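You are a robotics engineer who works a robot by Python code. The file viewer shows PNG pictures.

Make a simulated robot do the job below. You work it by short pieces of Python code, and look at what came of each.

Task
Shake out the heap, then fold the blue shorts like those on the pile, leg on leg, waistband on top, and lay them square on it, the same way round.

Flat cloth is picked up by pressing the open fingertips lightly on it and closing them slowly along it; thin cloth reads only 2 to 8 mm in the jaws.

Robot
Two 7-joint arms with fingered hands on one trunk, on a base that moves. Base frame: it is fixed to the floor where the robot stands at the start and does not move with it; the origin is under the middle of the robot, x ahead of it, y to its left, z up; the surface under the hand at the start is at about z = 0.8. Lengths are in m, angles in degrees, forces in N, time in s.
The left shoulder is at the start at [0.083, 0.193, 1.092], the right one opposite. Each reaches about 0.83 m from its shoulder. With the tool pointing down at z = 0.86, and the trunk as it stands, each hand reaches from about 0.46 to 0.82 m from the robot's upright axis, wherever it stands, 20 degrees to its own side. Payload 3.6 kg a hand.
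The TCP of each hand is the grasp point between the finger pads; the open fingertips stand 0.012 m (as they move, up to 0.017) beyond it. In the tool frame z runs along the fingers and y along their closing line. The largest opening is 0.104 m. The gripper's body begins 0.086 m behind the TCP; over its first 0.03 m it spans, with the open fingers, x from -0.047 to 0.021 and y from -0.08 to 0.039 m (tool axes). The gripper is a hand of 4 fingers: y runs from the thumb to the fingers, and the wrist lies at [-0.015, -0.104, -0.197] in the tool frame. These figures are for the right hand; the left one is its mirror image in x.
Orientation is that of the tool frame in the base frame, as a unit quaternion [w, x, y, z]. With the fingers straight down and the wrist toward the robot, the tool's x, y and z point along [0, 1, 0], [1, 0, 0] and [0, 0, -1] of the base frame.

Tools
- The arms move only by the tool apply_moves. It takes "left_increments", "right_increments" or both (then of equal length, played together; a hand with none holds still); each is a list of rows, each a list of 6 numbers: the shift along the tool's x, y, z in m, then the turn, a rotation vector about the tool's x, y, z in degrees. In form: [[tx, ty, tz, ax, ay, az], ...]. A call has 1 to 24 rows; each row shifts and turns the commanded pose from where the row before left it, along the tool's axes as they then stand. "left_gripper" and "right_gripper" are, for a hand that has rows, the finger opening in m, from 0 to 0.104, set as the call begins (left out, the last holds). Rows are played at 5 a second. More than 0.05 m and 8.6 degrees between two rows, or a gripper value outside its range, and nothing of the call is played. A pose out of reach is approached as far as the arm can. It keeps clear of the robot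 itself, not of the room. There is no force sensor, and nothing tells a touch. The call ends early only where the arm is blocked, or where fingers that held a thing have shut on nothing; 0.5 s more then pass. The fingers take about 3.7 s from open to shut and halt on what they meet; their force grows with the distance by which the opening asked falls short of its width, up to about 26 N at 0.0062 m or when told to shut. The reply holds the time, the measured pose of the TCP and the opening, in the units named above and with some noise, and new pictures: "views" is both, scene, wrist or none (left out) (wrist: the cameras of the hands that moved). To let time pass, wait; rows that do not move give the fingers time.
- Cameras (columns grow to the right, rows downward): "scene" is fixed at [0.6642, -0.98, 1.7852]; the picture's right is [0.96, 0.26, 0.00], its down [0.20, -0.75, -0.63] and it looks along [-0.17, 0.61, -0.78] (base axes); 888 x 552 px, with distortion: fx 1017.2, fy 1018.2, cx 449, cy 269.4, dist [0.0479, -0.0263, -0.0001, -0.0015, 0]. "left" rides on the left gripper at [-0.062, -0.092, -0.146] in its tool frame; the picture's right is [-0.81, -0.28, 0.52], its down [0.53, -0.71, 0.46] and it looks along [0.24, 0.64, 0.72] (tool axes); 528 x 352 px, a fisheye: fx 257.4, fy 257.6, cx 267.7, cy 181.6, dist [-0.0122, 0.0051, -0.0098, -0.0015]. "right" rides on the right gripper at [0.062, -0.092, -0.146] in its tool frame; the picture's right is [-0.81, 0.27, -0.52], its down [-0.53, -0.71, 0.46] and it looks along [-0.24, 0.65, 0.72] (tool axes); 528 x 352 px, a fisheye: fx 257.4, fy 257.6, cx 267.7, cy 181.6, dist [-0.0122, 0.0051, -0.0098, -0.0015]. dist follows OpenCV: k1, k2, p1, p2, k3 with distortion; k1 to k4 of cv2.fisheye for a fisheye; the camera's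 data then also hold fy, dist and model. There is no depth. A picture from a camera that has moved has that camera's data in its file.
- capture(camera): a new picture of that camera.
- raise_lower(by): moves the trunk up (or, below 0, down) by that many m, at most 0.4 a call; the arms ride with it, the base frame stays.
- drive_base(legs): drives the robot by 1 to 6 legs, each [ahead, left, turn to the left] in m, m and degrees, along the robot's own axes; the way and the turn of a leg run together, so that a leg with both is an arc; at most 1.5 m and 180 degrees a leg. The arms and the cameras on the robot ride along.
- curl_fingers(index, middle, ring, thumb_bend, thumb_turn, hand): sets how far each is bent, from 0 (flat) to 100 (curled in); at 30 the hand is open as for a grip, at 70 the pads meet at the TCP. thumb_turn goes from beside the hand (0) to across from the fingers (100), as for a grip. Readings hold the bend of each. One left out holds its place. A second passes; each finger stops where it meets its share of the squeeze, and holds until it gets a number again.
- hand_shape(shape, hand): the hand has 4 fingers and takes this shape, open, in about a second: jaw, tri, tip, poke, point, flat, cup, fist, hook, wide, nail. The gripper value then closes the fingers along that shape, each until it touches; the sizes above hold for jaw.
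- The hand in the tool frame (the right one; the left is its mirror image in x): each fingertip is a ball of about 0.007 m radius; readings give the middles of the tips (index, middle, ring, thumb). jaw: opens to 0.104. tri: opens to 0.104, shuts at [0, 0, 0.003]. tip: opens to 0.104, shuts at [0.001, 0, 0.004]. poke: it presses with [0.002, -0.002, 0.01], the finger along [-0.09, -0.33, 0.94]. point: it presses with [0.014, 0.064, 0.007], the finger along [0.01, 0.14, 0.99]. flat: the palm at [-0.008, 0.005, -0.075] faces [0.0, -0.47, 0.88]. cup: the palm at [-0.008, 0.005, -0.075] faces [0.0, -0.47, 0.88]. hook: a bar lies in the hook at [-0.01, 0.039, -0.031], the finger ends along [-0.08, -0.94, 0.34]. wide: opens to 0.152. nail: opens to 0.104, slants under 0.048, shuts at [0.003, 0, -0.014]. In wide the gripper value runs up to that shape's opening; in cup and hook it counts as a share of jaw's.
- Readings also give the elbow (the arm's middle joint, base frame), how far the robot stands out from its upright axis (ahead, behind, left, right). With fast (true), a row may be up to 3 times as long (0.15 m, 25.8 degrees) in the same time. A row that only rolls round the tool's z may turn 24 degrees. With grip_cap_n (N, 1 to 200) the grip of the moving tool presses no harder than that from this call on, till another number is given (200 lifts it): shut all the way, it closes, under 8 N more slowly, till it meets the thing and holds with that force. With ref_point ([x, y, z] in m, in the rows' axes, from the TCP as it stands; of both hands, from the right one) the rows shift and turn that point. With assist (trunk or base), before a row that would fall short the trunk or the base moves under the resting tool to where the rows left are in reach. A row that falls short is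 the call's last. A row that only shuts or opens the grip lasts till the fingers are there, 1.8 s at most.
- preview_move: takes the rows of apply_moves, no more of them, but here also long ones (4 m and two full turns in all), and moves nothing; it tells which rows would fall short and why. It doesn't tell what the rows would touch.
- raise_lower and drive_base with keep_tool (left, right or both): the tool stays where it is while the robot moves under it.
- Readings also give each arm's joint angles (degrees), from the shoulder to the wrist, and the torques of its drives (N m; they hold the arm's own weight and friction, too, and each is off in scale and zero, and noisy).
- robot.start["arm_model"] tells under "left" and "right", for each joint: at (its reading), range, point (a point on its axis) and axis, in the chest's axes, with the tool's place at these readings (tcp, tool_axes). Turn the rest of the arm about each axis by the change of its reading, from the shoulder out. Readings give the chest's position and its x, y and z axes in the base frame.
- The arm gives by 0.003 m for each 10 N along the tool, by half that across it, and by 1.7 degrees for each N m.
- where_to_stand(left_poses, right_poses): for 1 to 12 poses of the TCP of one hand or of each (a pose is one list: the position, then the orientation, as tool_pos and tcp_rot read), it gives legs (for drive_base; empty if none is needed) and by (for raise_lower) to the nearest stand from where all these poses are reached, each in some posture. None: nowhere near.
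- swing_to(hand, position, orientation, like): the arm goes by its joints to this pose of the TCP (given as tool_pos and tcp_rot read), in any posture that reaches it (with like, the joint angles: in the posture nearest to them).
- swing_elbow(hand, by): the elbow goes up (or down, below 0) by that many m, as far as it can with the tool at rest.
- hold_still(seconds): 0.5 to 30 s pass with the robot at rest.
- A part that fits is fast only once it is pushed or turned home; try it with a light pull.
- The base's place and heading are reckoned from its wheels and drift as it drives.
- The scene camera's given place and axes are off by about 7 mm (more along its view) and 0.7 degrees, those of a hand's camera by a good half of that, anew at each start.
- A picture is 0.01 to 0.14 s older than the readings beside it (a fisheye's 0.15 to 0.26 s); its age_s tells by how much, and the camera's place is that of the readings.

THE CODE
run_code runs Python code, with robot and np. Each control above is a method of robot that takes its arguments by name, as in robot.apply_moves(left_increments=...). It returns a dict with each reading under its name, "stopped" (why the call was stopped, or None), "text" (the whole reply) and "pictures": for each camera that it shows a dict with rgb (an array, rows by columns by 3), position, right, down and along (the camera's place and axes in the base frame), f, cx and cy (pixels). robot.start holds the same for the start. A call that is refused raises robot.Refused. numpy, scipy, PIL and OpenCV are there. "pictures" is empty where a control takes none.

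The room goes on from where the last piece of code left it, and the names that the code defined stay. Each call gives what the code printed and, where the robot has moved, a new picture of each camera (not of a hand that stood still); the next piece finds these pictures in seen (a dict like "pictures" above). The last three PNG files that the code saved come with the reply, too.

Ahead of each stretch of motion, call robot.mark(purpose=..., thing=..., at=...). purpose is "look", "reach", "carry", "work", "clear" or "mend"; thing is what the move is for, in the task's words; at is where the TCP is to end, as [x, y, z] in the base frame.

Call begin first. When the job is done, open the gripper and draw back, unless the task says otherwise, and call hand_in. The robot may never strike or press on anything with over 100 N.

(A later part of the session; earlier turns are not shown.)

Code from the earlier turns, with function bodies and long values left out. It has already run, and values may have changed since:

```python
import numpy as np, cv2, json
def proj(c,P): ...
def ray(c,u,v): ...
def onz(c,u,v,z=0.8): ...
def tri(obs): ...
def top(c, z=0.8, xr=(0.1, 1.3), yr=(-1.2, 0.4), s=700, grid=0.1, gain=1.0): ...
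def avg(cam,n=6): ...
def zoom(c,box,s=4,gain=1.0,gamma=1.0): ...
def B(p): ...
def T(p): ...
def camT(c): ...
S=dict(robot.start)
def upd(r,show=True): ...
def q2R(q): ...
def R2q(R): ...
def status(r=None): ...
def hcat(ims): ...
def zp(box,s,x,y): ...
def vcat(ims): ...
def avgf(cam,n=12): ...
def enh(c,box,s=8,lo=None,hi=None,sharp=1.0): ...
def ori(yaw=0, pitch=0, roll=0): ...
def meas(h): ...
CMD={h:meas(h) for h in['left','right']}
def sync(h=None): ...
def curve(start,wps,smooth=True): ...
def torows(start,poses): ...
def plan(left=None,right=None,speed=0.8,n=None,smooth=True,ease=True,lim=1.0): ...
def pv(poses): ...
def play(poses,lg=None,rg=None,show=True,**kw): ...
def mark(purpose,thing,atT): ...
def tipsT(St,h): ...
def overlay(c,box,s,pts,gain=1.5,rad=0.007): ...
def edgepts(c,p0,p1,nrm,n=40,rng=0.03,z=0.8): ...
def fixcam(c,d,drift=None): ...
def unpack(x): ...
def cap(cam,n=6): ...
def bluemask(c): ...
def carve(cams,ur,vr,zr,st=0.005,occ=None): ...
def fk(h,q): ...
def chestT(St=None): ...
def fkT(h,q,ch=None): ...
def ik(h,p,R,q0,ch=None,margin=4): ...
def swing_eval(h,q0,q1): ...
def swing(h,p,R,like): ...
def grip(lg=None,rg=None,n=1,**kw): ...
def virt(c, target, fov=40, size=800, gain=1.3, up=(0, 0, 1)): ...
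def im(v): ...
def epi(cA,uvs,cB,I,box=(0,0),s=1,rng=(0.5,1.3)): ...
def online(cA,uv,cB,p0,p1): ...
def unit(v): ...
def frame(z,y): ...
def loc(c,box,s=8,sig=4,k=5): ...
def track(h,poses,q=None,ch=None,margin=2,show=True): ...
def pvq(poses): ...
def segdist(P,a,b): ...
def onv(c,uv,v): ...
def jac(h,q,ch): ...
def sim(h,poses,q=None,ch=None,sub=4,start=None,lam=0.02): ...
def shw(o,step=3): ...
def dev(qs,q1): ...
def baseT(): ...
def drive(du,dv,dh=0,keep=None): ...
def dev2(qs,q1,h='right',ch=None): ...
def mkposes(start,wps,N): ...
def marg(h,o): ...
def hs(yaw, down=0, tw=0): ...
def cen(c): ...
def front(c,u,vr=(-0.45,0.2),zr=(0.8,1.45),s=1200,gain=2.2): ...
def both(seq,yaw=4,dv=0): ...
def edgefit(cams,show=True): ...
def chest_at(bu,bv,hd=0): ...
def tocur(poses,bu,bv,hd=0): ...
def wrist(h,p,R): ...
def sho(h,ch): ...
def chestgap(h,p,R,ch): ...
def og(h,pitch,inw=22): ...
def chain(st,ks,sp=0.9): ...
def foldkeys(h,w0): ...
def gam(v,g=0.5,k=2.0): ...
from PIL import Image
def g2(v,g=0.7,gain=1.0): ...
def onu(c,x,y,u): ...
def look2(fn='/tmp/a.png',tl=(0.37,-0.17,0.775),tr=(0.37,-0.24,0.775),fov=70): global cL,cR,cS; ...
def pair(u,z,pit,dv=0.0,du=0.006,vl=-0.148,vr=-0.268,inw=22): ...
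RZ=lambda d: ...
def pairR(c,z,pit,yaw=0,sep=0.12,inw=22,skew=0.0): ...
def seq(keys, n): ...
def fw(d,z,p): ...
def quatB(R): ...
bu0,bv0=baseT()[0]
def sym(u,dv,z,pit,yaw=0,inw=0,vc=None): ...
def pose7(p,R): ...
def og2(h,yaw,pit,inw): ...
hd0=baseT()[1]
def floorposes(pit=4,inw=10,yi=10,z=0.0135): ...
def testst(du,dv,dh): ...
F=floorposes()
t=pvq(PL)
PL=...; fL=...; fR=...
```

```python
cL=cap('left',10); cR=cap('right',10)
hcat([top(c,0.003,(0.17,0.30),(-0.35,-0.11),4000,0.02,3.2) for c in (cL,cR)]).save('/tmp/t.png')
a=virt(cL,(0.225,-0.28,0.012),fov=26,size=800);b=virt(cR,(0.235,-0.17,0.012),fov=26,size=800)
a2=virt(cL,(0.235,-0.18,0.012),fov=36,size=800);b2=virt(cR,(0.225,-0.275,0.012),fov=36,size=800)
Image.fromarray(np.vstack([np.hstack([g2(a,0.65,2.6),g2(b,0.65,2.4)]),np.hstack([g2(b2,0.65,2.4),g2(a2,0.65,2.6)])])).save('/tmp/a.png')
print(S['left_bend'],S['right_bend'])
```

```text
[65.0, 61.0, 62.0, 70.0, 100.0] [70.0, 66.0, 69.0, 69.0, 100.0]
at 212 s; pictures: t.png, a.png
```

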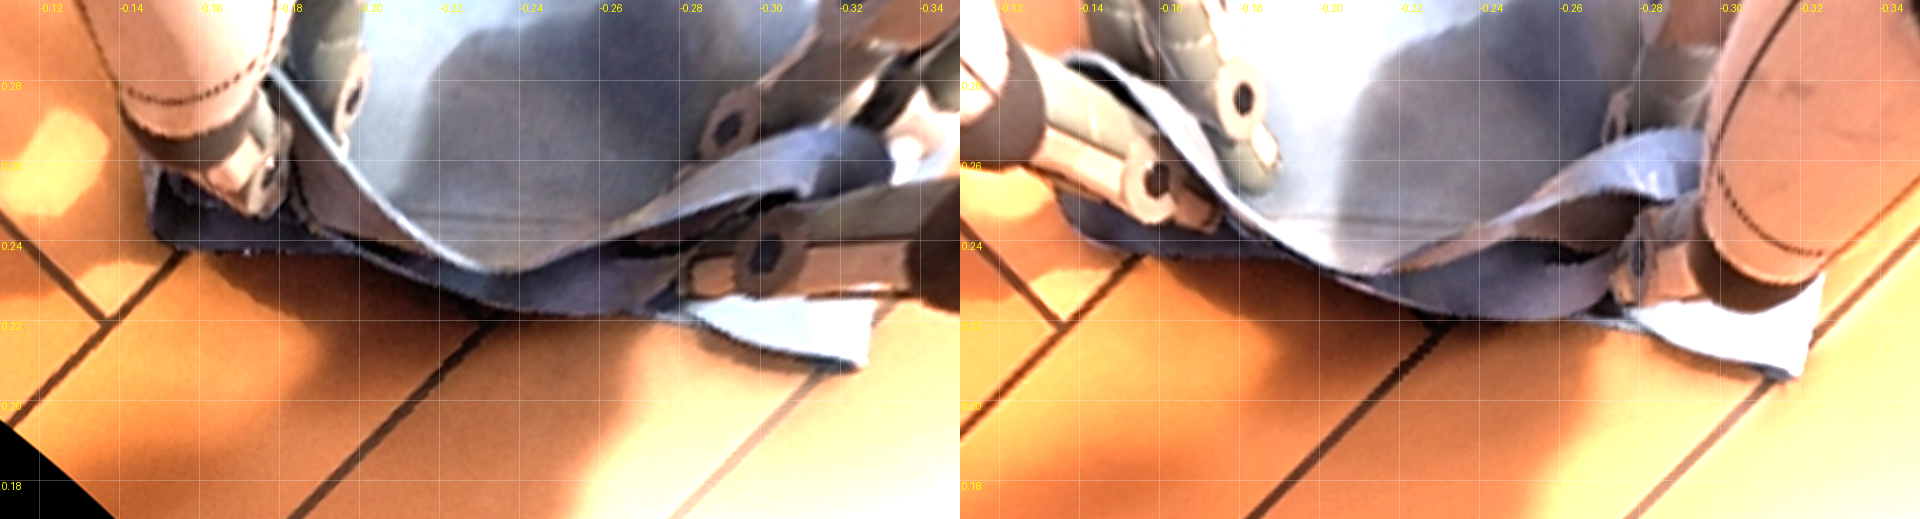

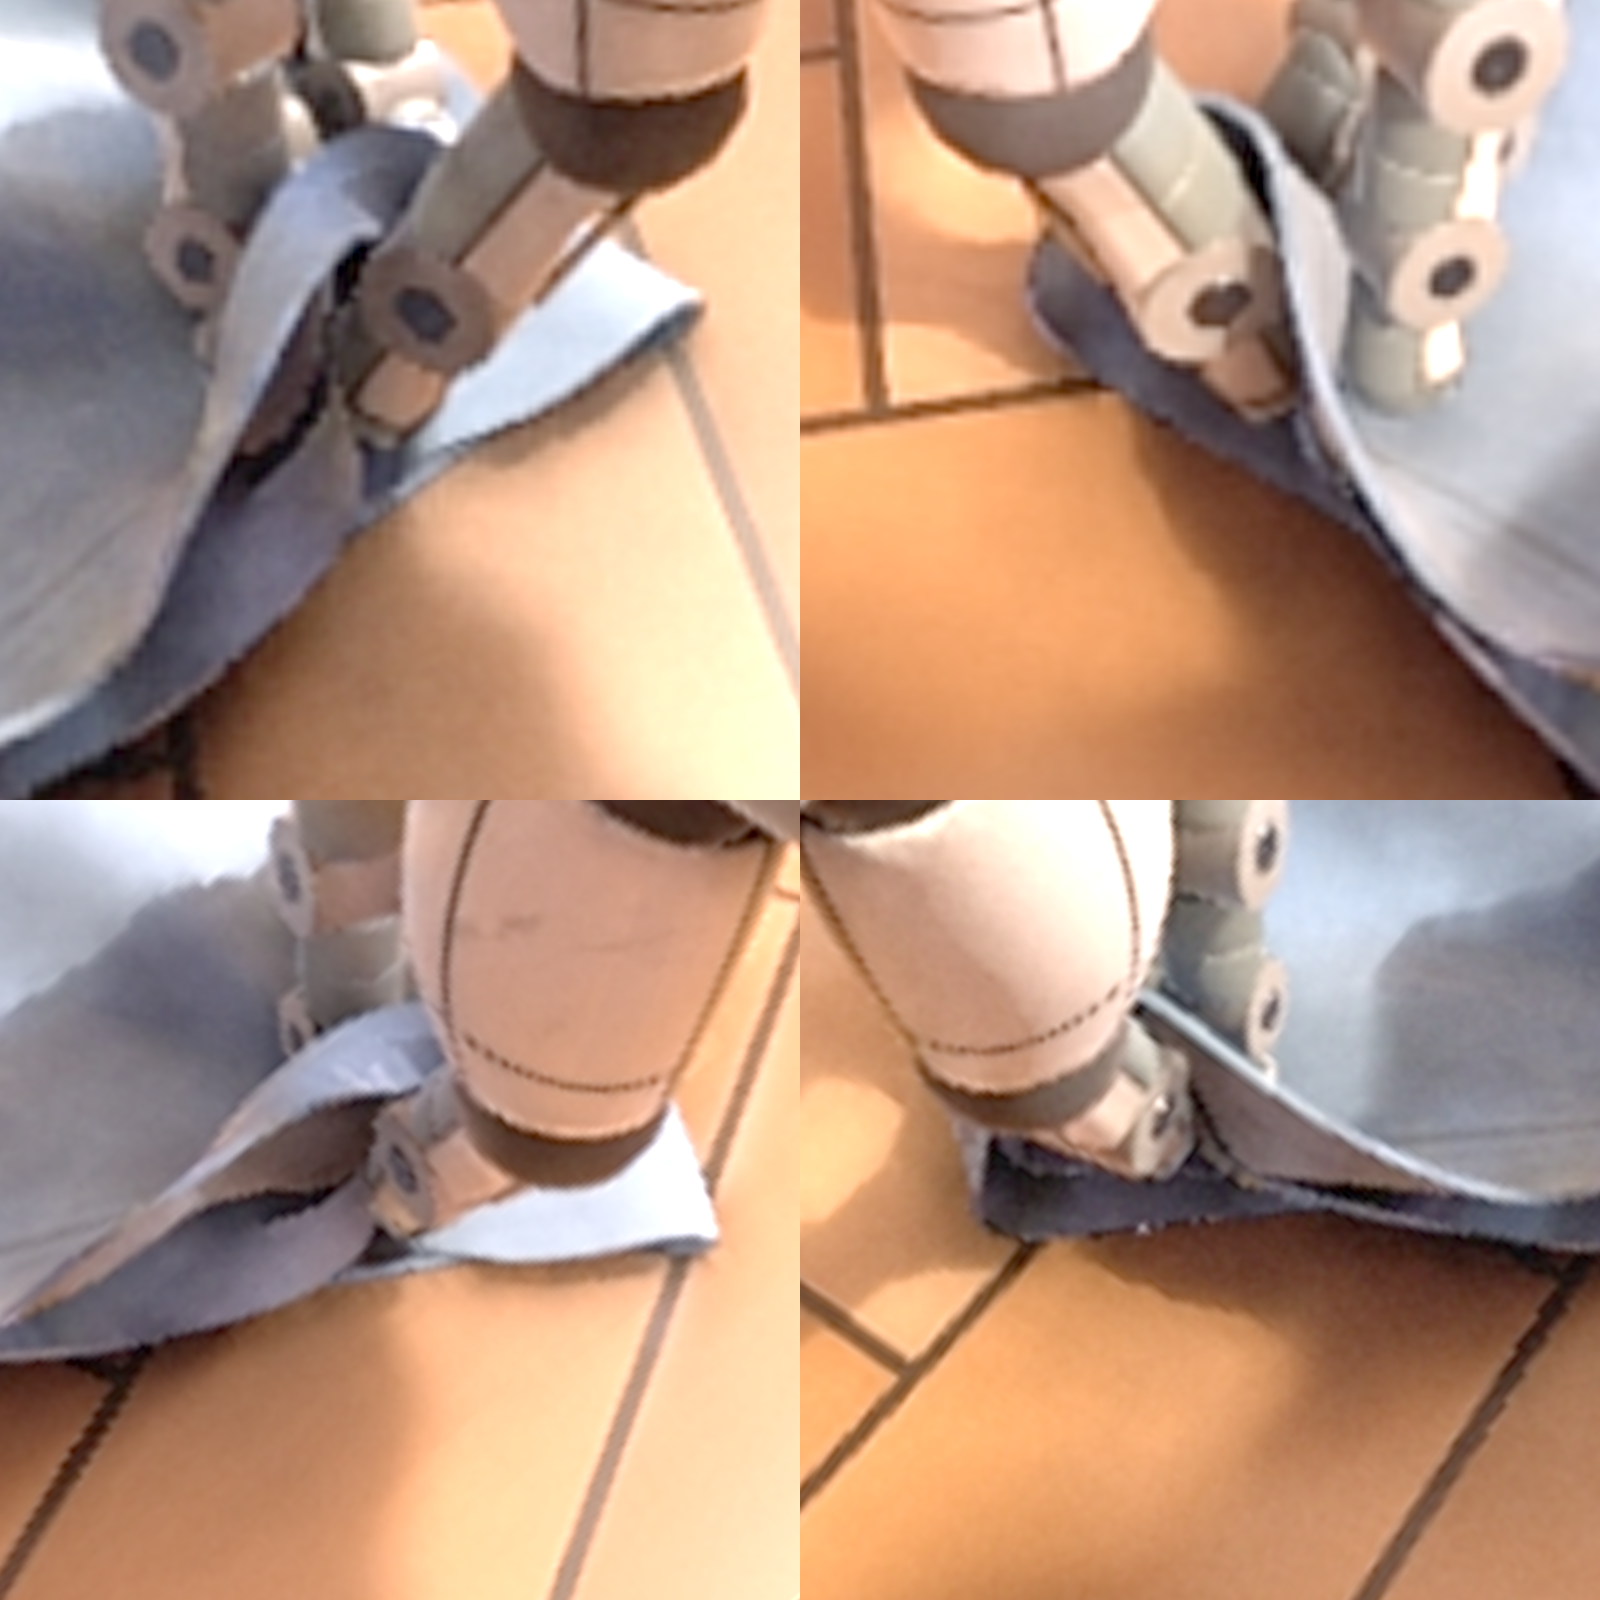

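```python
PL={h:seq([(0,CMD[h]),(4,(CMD[h][0]+[0,0,0.034],CMD[h][1]))],4) for h in ('left','right')}
t=pvq(PL);print(t)
def floorlook(z=0.03):
    global cL,cR,fL,fR
    cL=cap('left',8); cR=cap('right',8)
    fL=virt(cL,(0.23,-0.25,z),fov=55,size=1000);fR=virt(cR,(0.23,-0.20,z),fov=55,size=1000)
    Image.fromarray(np.hstack([g2(fL,0.7,2.2),g2(fR,0.7,2.0)])).save('/tmp/a.png')
if 'every row' in t:
    mark('mend','fallen blue shorts: lift by the waistband',list(PL['right'][-1][0]))
    play(PL);print(S['left_bend'],S['right_bend']);print(tipsT(S,'left'));print(tipsT(S,'right'))
    floorlook()
```

```text
every row is in reach
t 214.4 stopped None base [-0.1805, -0.109, -25.5] chest [-0.0449, -0.1736, 0.7902] trunk [-0.003, 0.534]
  left T pos [ 0.247 -0.175  0.047] y [ 0.92 -0.39  0.07] z [-0.   -0.18 -0.98] w 0.0 q [51.5, 16.6, -69.3, 53.3, -67.4, -22.0, 122.9]
  right T pos [ 0.232 -0.28   0.048] y [ 1.   -0.05  0.07] z [ 0.08  0.17 -0.98] w 0.0 q [57.4, 18.6, -83.9, 54.3, -57.3, -31.9, 130.7]
  err left [-0.  -0.3 -0.2] mm 0.2 deg
  err right [0.2 0.3 0.7] mm 0.1 deg
[67.0, 65.0, 70.0, 70.0, 100.0] [69.0, 70.0, 72.0, 70.0, 100.0]
[[ 0.2486 -0.1835  0.0437]
 [ 0.2656 -0.1717  0.0446]
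 [ 0.2663 -0.1544  0.0438]
 [ 0.2487 -0.1707  0.0454]]
[[ 0.2368 -0.2735  0.0445]
 [ 0.2386 -0.2916  0.0446]
 [ 0.2338 -0.307   0.0453]
 [ 0.2259 -0.2826  0.0453]]
at 215 s; pictures: scene, right, left, a.png
```

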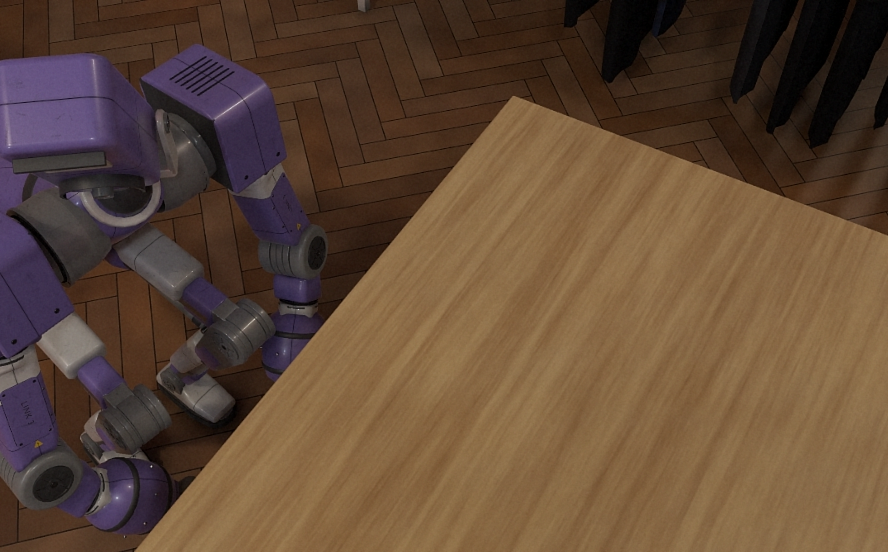

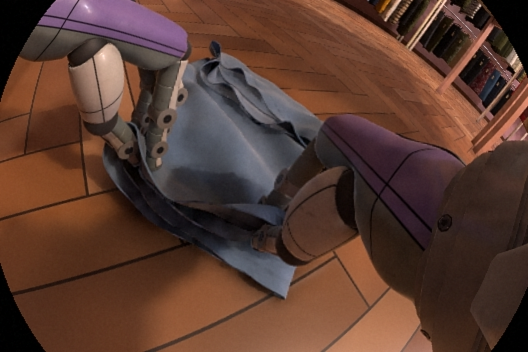

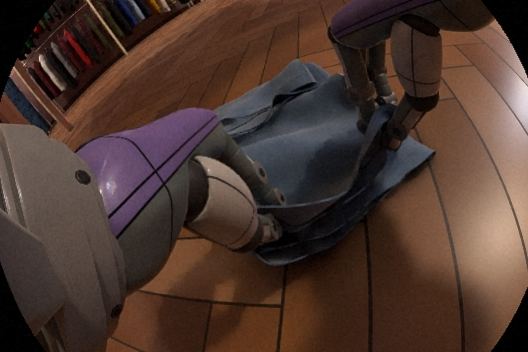

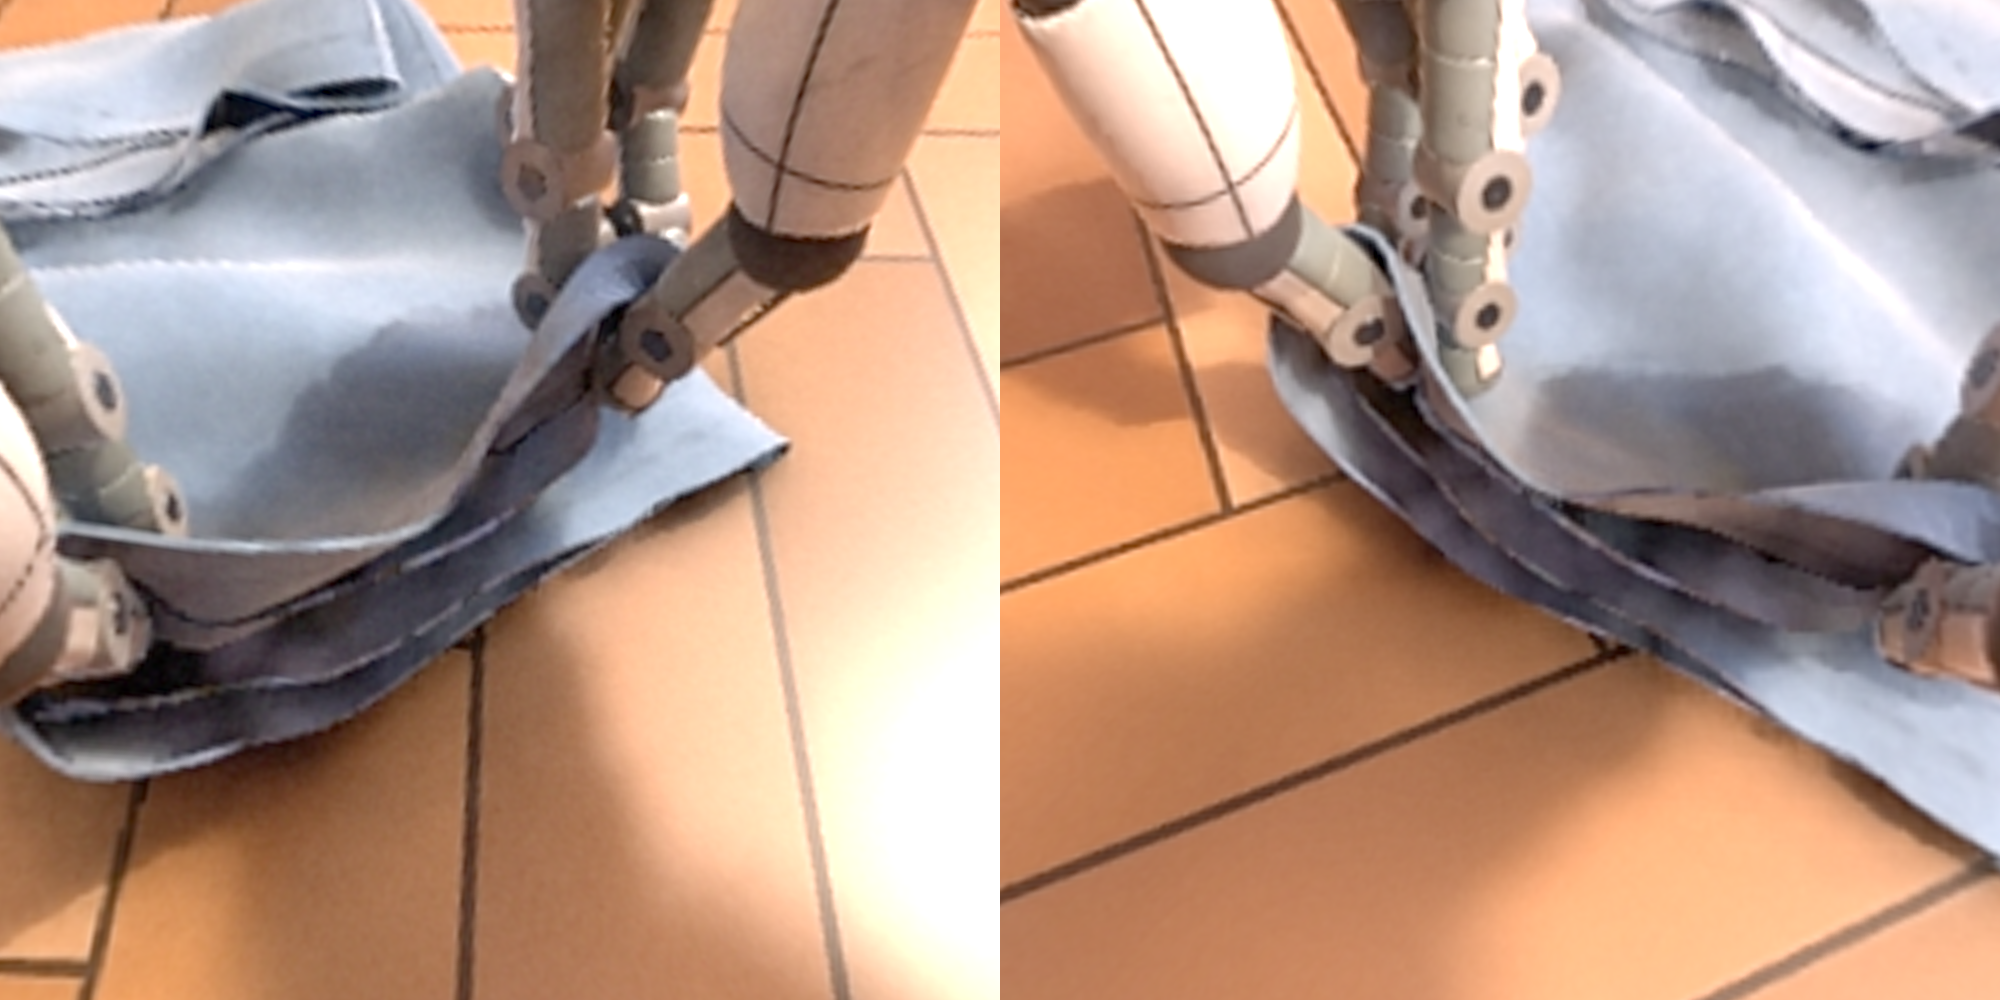

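```python
hcat([top(c,0.004,(0.17,0.32),(-0.36,-0.11),3800,0.02,3.0) for c in (cL,cR)]).save('/tmp/t.png')
for pit in (4,7,10,13):
  for yaw in (-3,7):
    for u,v in ((0.25,-0.295),(0.24,-0.295)):
        R=og2('right',yaw,pit,10);p=np.array([u,v,0.0125])
        P2={'right':mkposes(CMD['right'],[(p+[0,0,0.012],R),(p,R)],5)}
        o=sim('right',P2['right'],lam=0.01,sub=3)
        print(pit,yaw,u,o[-1][0].round(),round(o[-1][1],1),pvq(P2)[:150])
```

```text
4 -3 0.25 [ 61.   6. -91.  25. -80. -27. 164.] 0.1 every row is in reach
4 -3 0.24 [ 60.   8. -90.  28. -79. -28. 161.] 0.0 every row is in reach
4 7 0.25 [ 64.   9. -96.  27. -90. -24. 171.] 3.1 every row is in reach
4 7 0.24 [ 63.   9. -97.  27. -90. -25. 171.] 0.6 every row is in reach
7 -3 0.25 [ 61.   5. -92.  21. -85. -30. 170.] 2.0 every row is in reach
7 -3 0.24 [ 60.   5. -93.  22. -84. -32. 170.] 0.1 every row is in reach
7 7 0.25 [ 63.  10. -95.  30. -90. -27. 169.] 9.1 right hand would fall short: row 5 (row 5: joint 7 at its end (1 is at the shoulder); short by 0.006 m and 0.0 degrees; another posture of the arm rea
7 7 0.24 [ 62.  10. -97.  29. -90. -29. 170.] 6.1 right hand would fall short: row 5 (row 5: joint 7 at its end (1 is at the shoulder); short by 0.003 m and 0.0 degrees; another posture of the arm rea
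10 -3 0.25 [ 59.   5. -90.  22. -89. -34. 171.] 7.0 right hand would fall short: row 5 (row 5: joint 7 at its end (1 is at the shoulder); short by 0.005 m and 0.0 degrees; no clear posture reaches the l
10 -3 0.24 [ 59.   5. -92.  21. -88. -35. 172.] 4.6 right hand would fall short: row 5 (row 5: joint 7 at its end (1 is at the shoulder); short by 0.003 m and 0.0 degrees; no clear posture reaches the l
10 7 0.25 [ 62.  11. -96.  31. -90. -31. 168.] 15.1 right hand would fall short: row 5 (row 5: joint 7 at its end (1 is at the shoulder); short by 0.011 m and 0.0 degrees; no clear posture reaches the l
10 7 0.24 [ 62.  10. -99.  29. -90. -33. 171.] 10.5 right hand would fall short: row 5 (row 5: joint 7 at its end (1 is at the shoulder); short by 0.009 m and 0.0 degrees; no clear posture reaches the l
13 -3 0.25 [ 58.   6. -89.  24. -90. -37. 169.] 13.5 right hand would fall short: row 5 (row 5: joint 7 at its end (1 is at the shoulder); short by 0.011 m and 0.0 degrees; no clear posture reaches the l
13 -3 0.24 [ 57.   8. -87.  27. -90. -38. 167.] 13.4 right hand would fall short: row 5 (row 5: joint 7 at its end (1 is at the shoulder); short by 0.009 m and 0.0 degrees; no clear posture reaches the l
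13 7 0.25 [  67.   12. -117.   31.  -71.  -41.  167.] 38.6 right hand would fall short: row 4, 5 (row 4: joint 7 at its end (1 is at the shoulder); short by 0.004 m and 1.0 degrees; no clear posture reaches th
13 7 0.24 [  61.   11. -100.   30.  -90.  -37.  171.] 16.6 right hand would fall short: row 5 (row 5: joint 7 at its end (1 is at the shoulder); short by 0.011 m and 0.0 degrees; no clear posture reaches the l
at 215 s; pictures: scene, t.png
```

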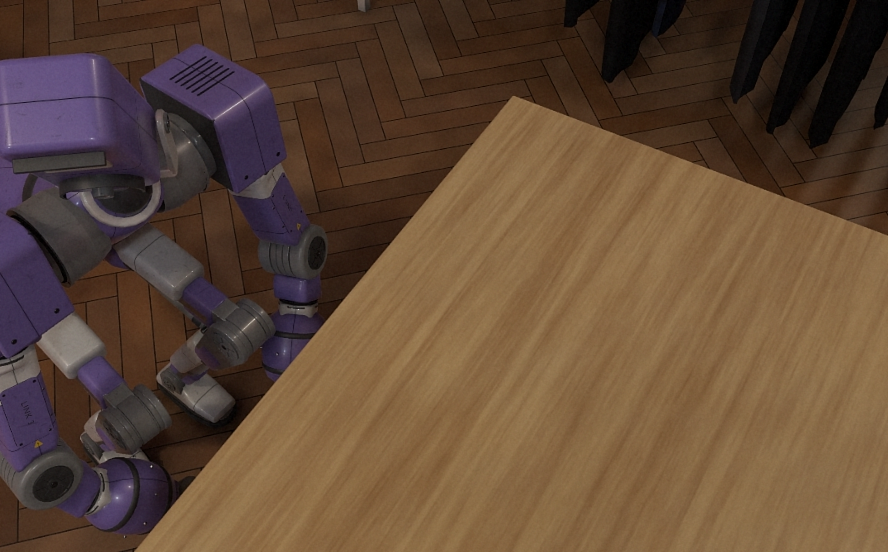

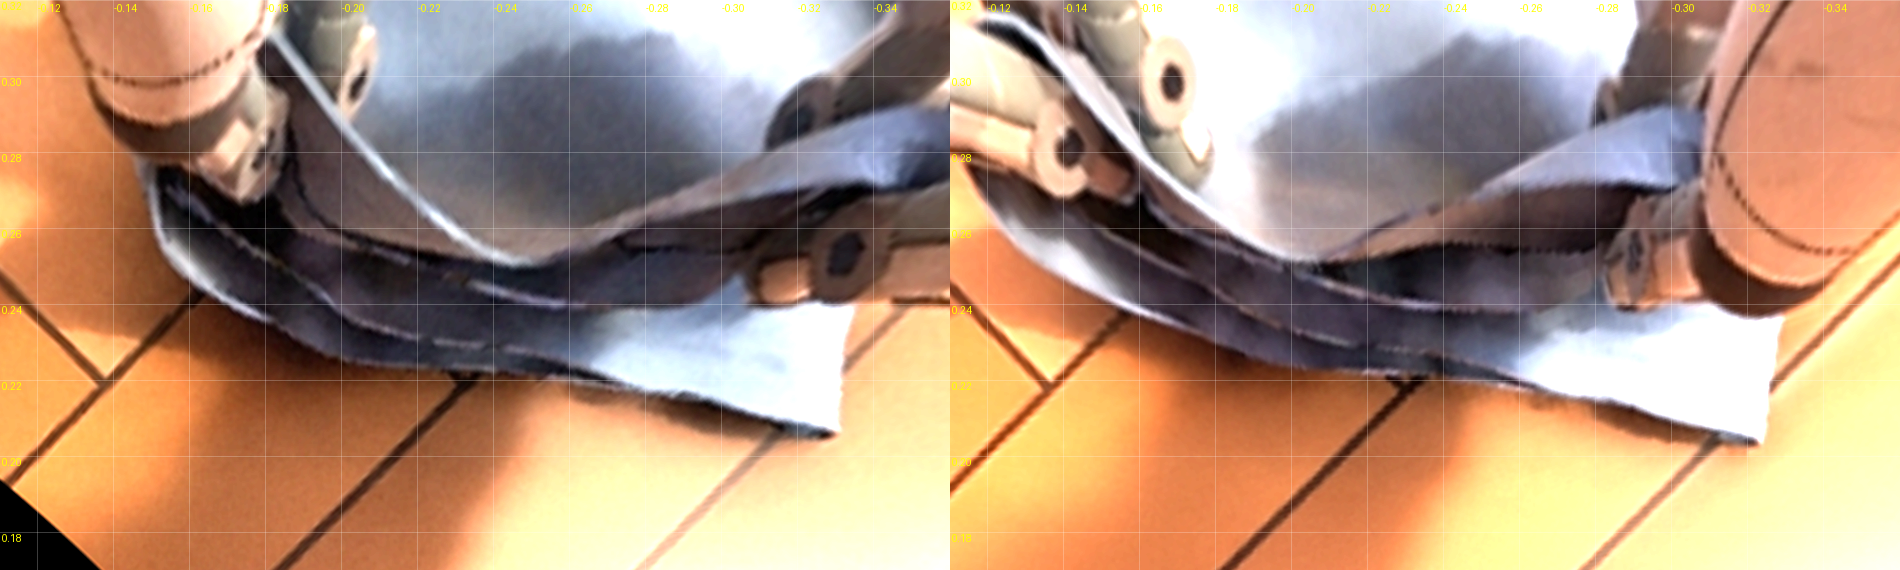

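```python
RL=CMD['left'][1];R4=og2('right',-3,4,10);R7=og2('right',-3,7,10)
pL=(np.array([0.255,-0.189,0.047]),RL)
A={'left':seq([(0,CMD['left']),(4,pL)],4),'right':seq([(0,CMD['right']),(4,(np.array([0.25,-0.299,0.029]),R4))],4)}
Bq=seq([(0,A['right'][-1]),(2,A['right'][-1]),(8,(np.array([0.233,-0.297,0.029]),R7)),(9,(np.array([0.233,-0.297,0.024]),R7)),(11,(np.array([0.233,-0.297,0.0145]),R7))],11)
Cq=[(np.array([0.245,-0.2975,0.013]),og2('right',-3,6,10)),(np.array([0.252,-0.298,0.012]),R4)]
t=pvq({'left':A['left']+[pL]*13,'right':A['right']+Bq+Cq});print(t)
if 'every row' in t:
    mark('mend','fallen blue shorts: pinch both halves of the waistband',[0.233,-0.297,0.0145])
    play(A,show=False)
    play({'right':Bq},rg=0.06);print(tipsT(S,'right'))
    floorlook(0.02)
    hcat([top(c,0.004,(0.17,0.32),(-0.36,-0.11),3800,0.02,3.0) for c in (cL,cR)]).save('/tmp/t.png')
```

```text
every row is in reach
t 219.2 stopped None base [-0.1805, -0.109, -25.5] chest [-0.0454, -0.1733, 0.7903] trunk [-0.003, 0.534]
  left T pos [ 0.255 -0.19   0.047] y [ 0.92 -0.39  0.07] z [-0.   -0.18 -0.98] w 0.0 q [52.8, 14.2, -69.0, 50.8, -66.4, -21.5, 121.7]
  right T pos [ 0.234 -0.296  0.017] y [ 0.99 -0.05  0.12] z [ 0.13  0.17 -0.98] w 0.0607 q [58.7, 9.0, -89.5, 29.5, -81.4, -31.6, 162.4]
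  err right [1.1 0.7 2.2] mm 0.1 deg
[[ 0.2717 -0.2918  0.0186]
 [ 0.2713 -0.308   0.0154]
 [ 0.2709 -0.326   0.0152]
 [ 0.1964 -0.2938  0.0088]]
at 219 s; pictures: scene, right, left, a.png, t.png
```

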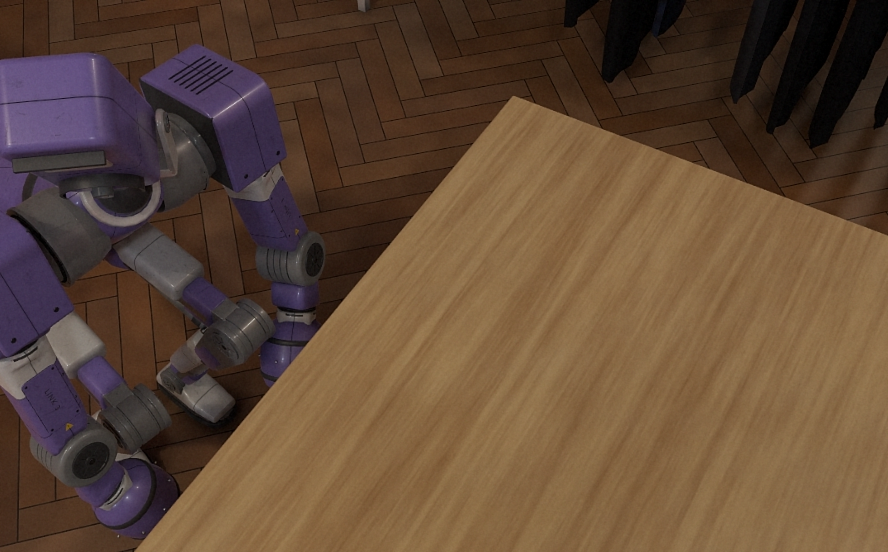

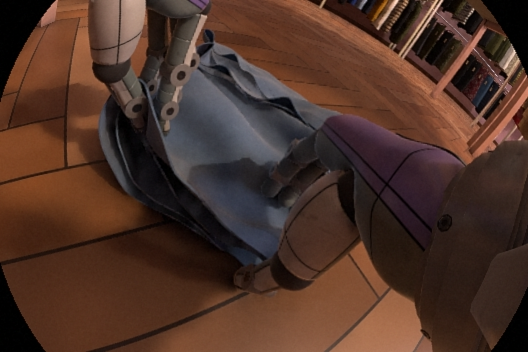

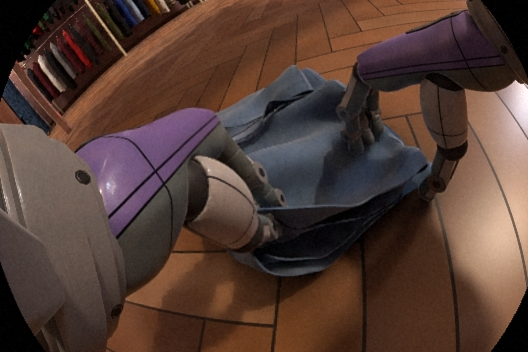

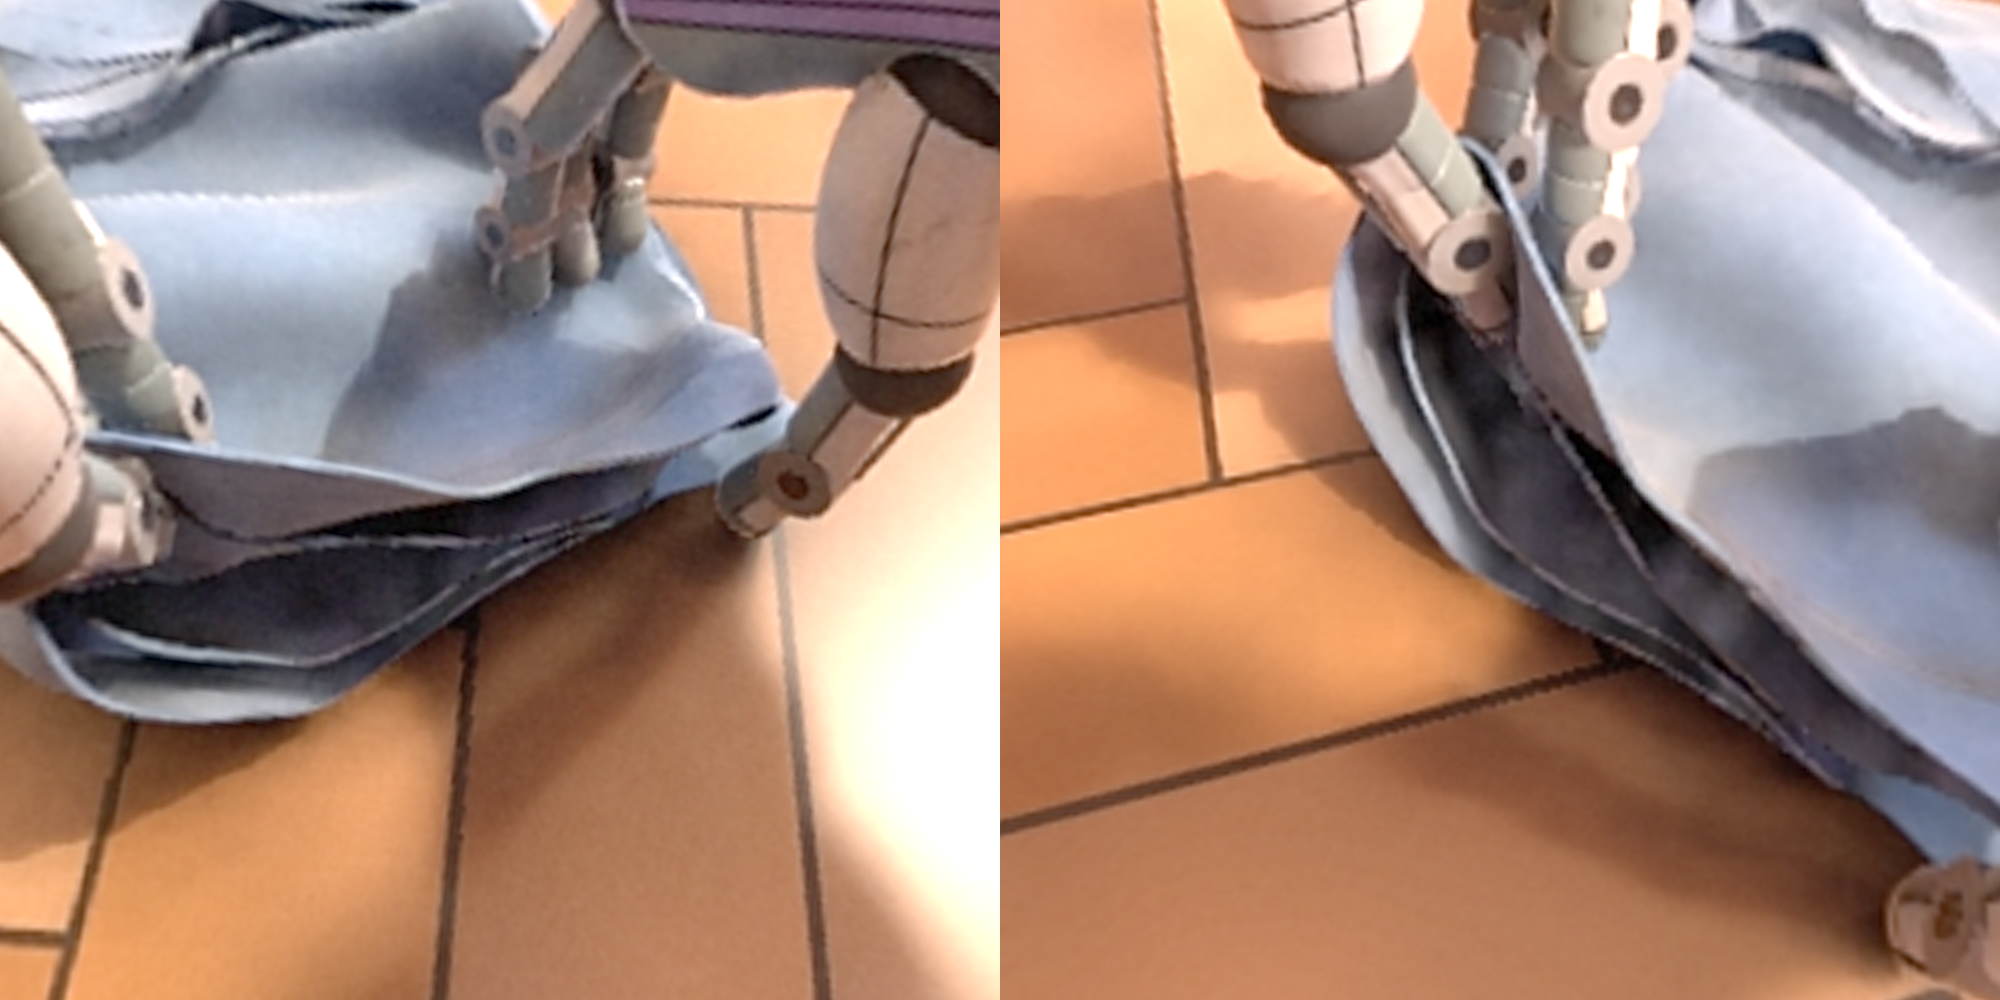

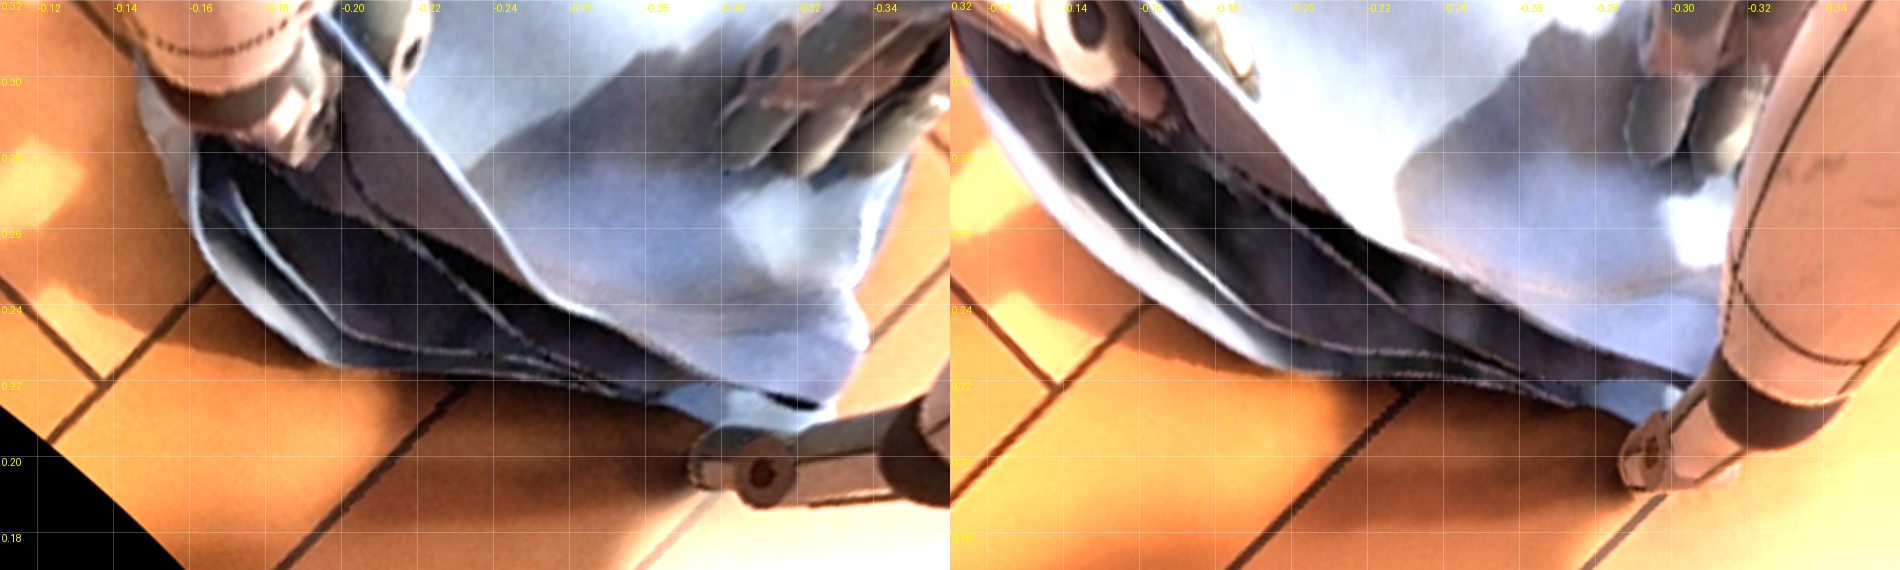

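```python
PL={'right':seq([(0,CMD['right']),(6,(np.array([0.245,-0.2975,0.012]),R7))],6)}
t=pvq(PL);print(t)
if 'every row' in t:
    play(PL,rg=0.028);print(tipsT(S,'right'),S['right_bend'])
    cL=cap('left',8); cR=cap('right',8)
    a=virt(cL,(0.23,-0.29,0.012),fov=30,size=900);b2=virt(cR,(0.228,-0.285,0.012),fov=36,size=900)
    Image.fromarray(np.hstack([g2(a,0.65,2.6),g2(b2,0.65,2.4)])).save('/tmp/a.png')
```

```text
every row is in reach
STOPPED stopped in row 5 (right hand): the arm was blocked; the commanded pose is now the measured one
t 220.5 stopped stopped in row 5 (right hand): the arm was blocked; the commanded pose is now the measured one base [-0.1802, -0.109, -25.4] chest [-0.045, -0.1732, 0.7902] trunk [-0.003, 0.533]
  left T pos [ 0.256 -0.19   0.047] y [ 0.92 -0.39  0.07] z [-0.   -0.19 -0.98] w 0.0 q [52.8, 14.2, -69.0, 50.8, -66.4, -21.5, 121.6]
  right T pos [ 0.246 -0.296  0.013] y [ 0.99 -0.05  0.1 ] z [ 0.11  0.16 -0.98] w 0.0259 q [60.3, 6.2, -90.2, 24.4, -82.6, -29.1, 165.2]
  err right [1.4 1.  1.5] mm 1.3 deg
[[ 0.2552 -0.2908  0.0156]
 [ 0.2595 -0.3081  0.0117]
 [ 0.264  -0.3241  0.012 ]
 [ 0.2385 -0.2939  0.015 ]] [71.0, 67.0, 62.0, 61.0, 100.0]
at 222 s; pictures: scene, right, a.png
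```

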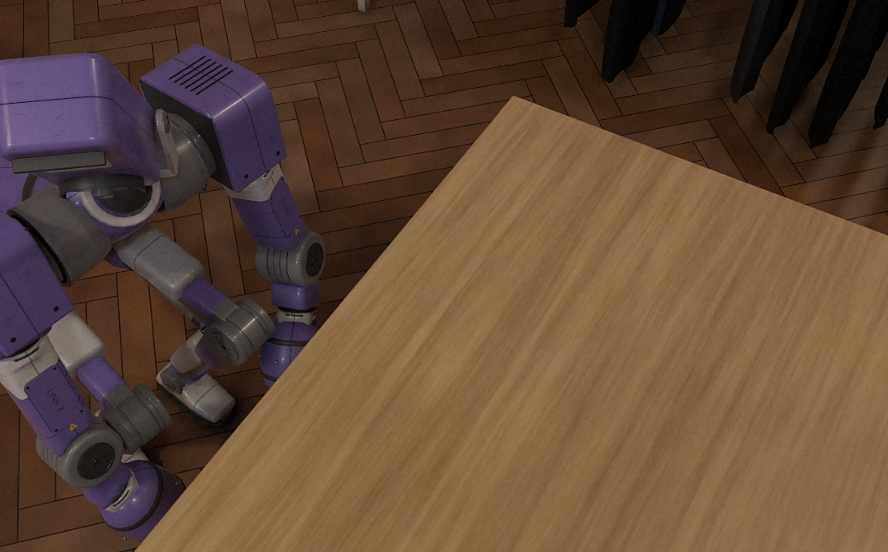

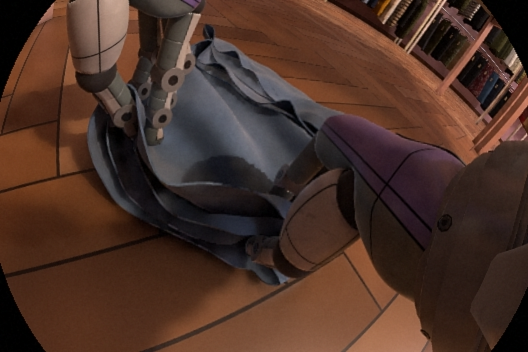

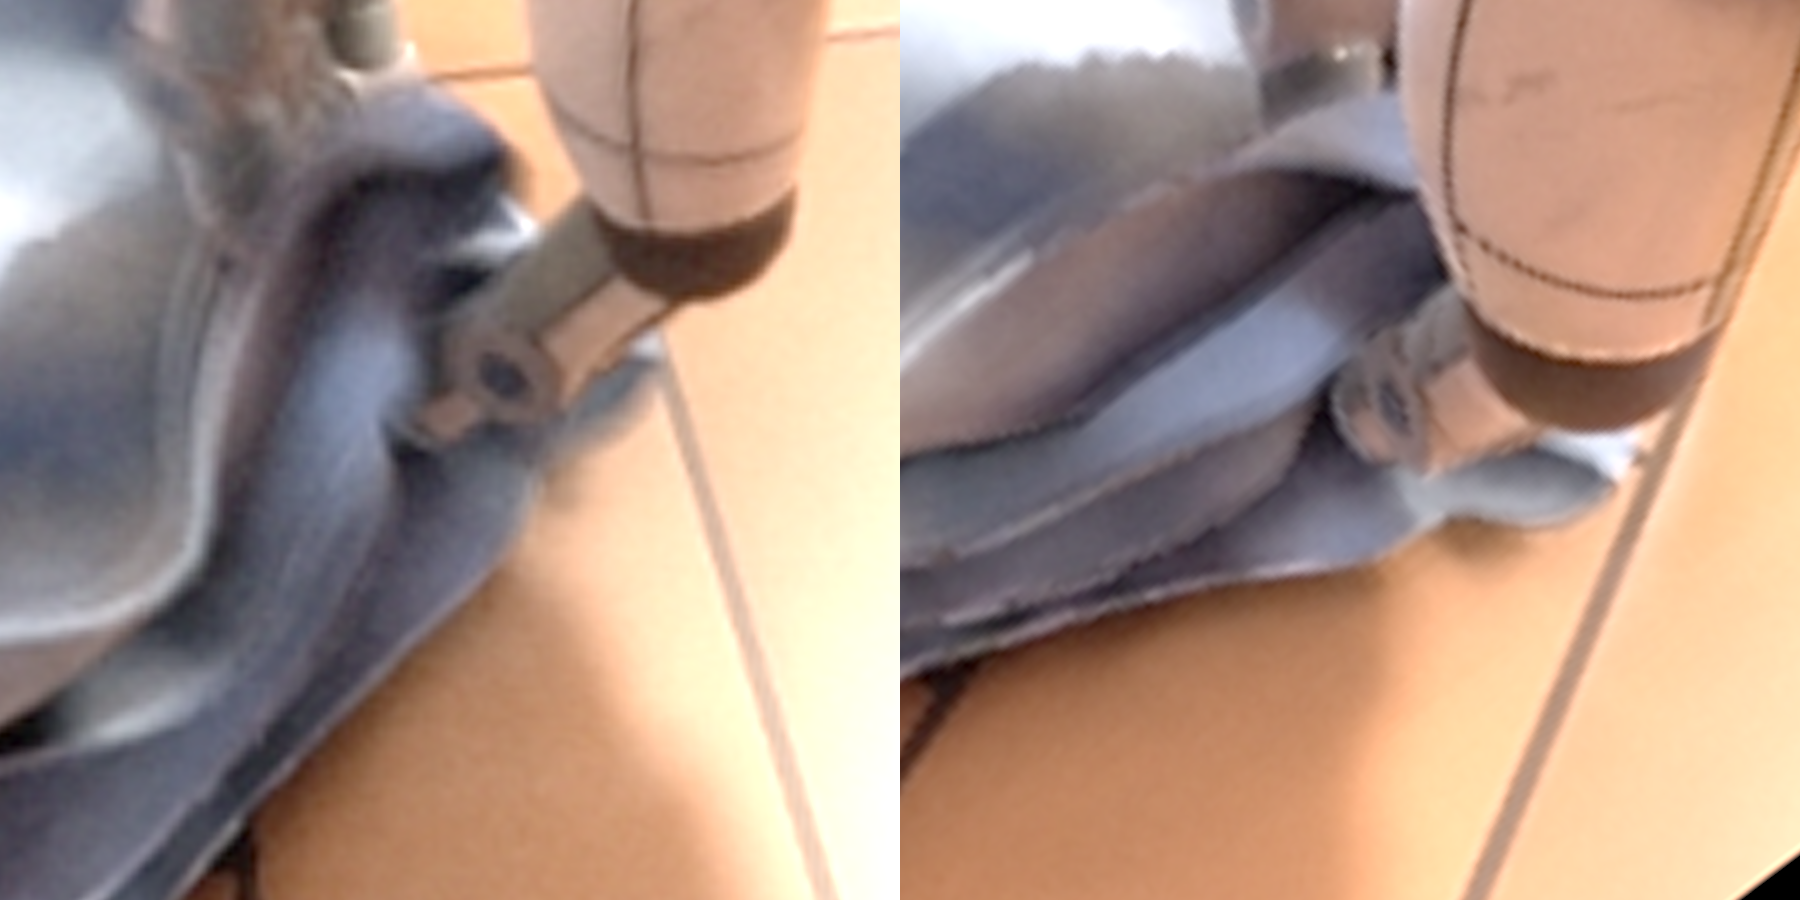

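```python
print(S['text'][:600]);print(S['right_joint torques'])
r=robot.capture(camera='right');print(r.keys())
if 'right_tool_pos' in r: upd(r);print(S['right_joint torques'],S['right_bend']);print(tipsT(S,'right'))
cL=cap('left',8); cR=cap('right',8)
a=virt(cL,(0.23,-0.29,0.012),fov=30,size=900);b2=virt(cR,(0.228,-0.285,0.012),fov=36,size=900)
Image.fromarray(np.hstack([g2(a,0.65,2.6),g2(b2,0.65,2.4)])).save('/tmp/a.png')
```

```text
time: 220.5
left_tool_pos: [0.1972, -0.25, 0.0472]
left_tcp_rot: [0.07, 0.897, 0.433, -0.062]
left_gripper_width: 0.0
left_shape: jaw
left_bend: [67.0, 65.0, 71.0, 70.0, 100.0]
left_fingertips: [[-0.0071, 0.0044, 0.0044], [0.0109, 0.0154, 0.002], [0.0269, 0.0052, -0.0018], [0.005, -0.0005, 0.001]]
left_joint angles: [52.8, 14.2, -69.0, 50.8, -66.4, -21.5, 121.6]
left_joint torques: [3.91, 0.14, 0.18, 4.01, -0.21, -0.21, 0.04]
left_elbow: [0.106, 0.024, 0.468]
right_tool_pos: [0.16, -0.3507, 0.0135]
right_tcp_rot: [-0.008, 0.803, 0.588, 0.097]
right_gripper_width: 0.0259
right_shape: jaw
right_
[0.24, 0.58, -0.02, 0.03, 0.4, 0.93, 0.02]
dict_keys(['stopped', 'text', 'taken', 'pictures'])
at 222 s; pictures: a.png
```

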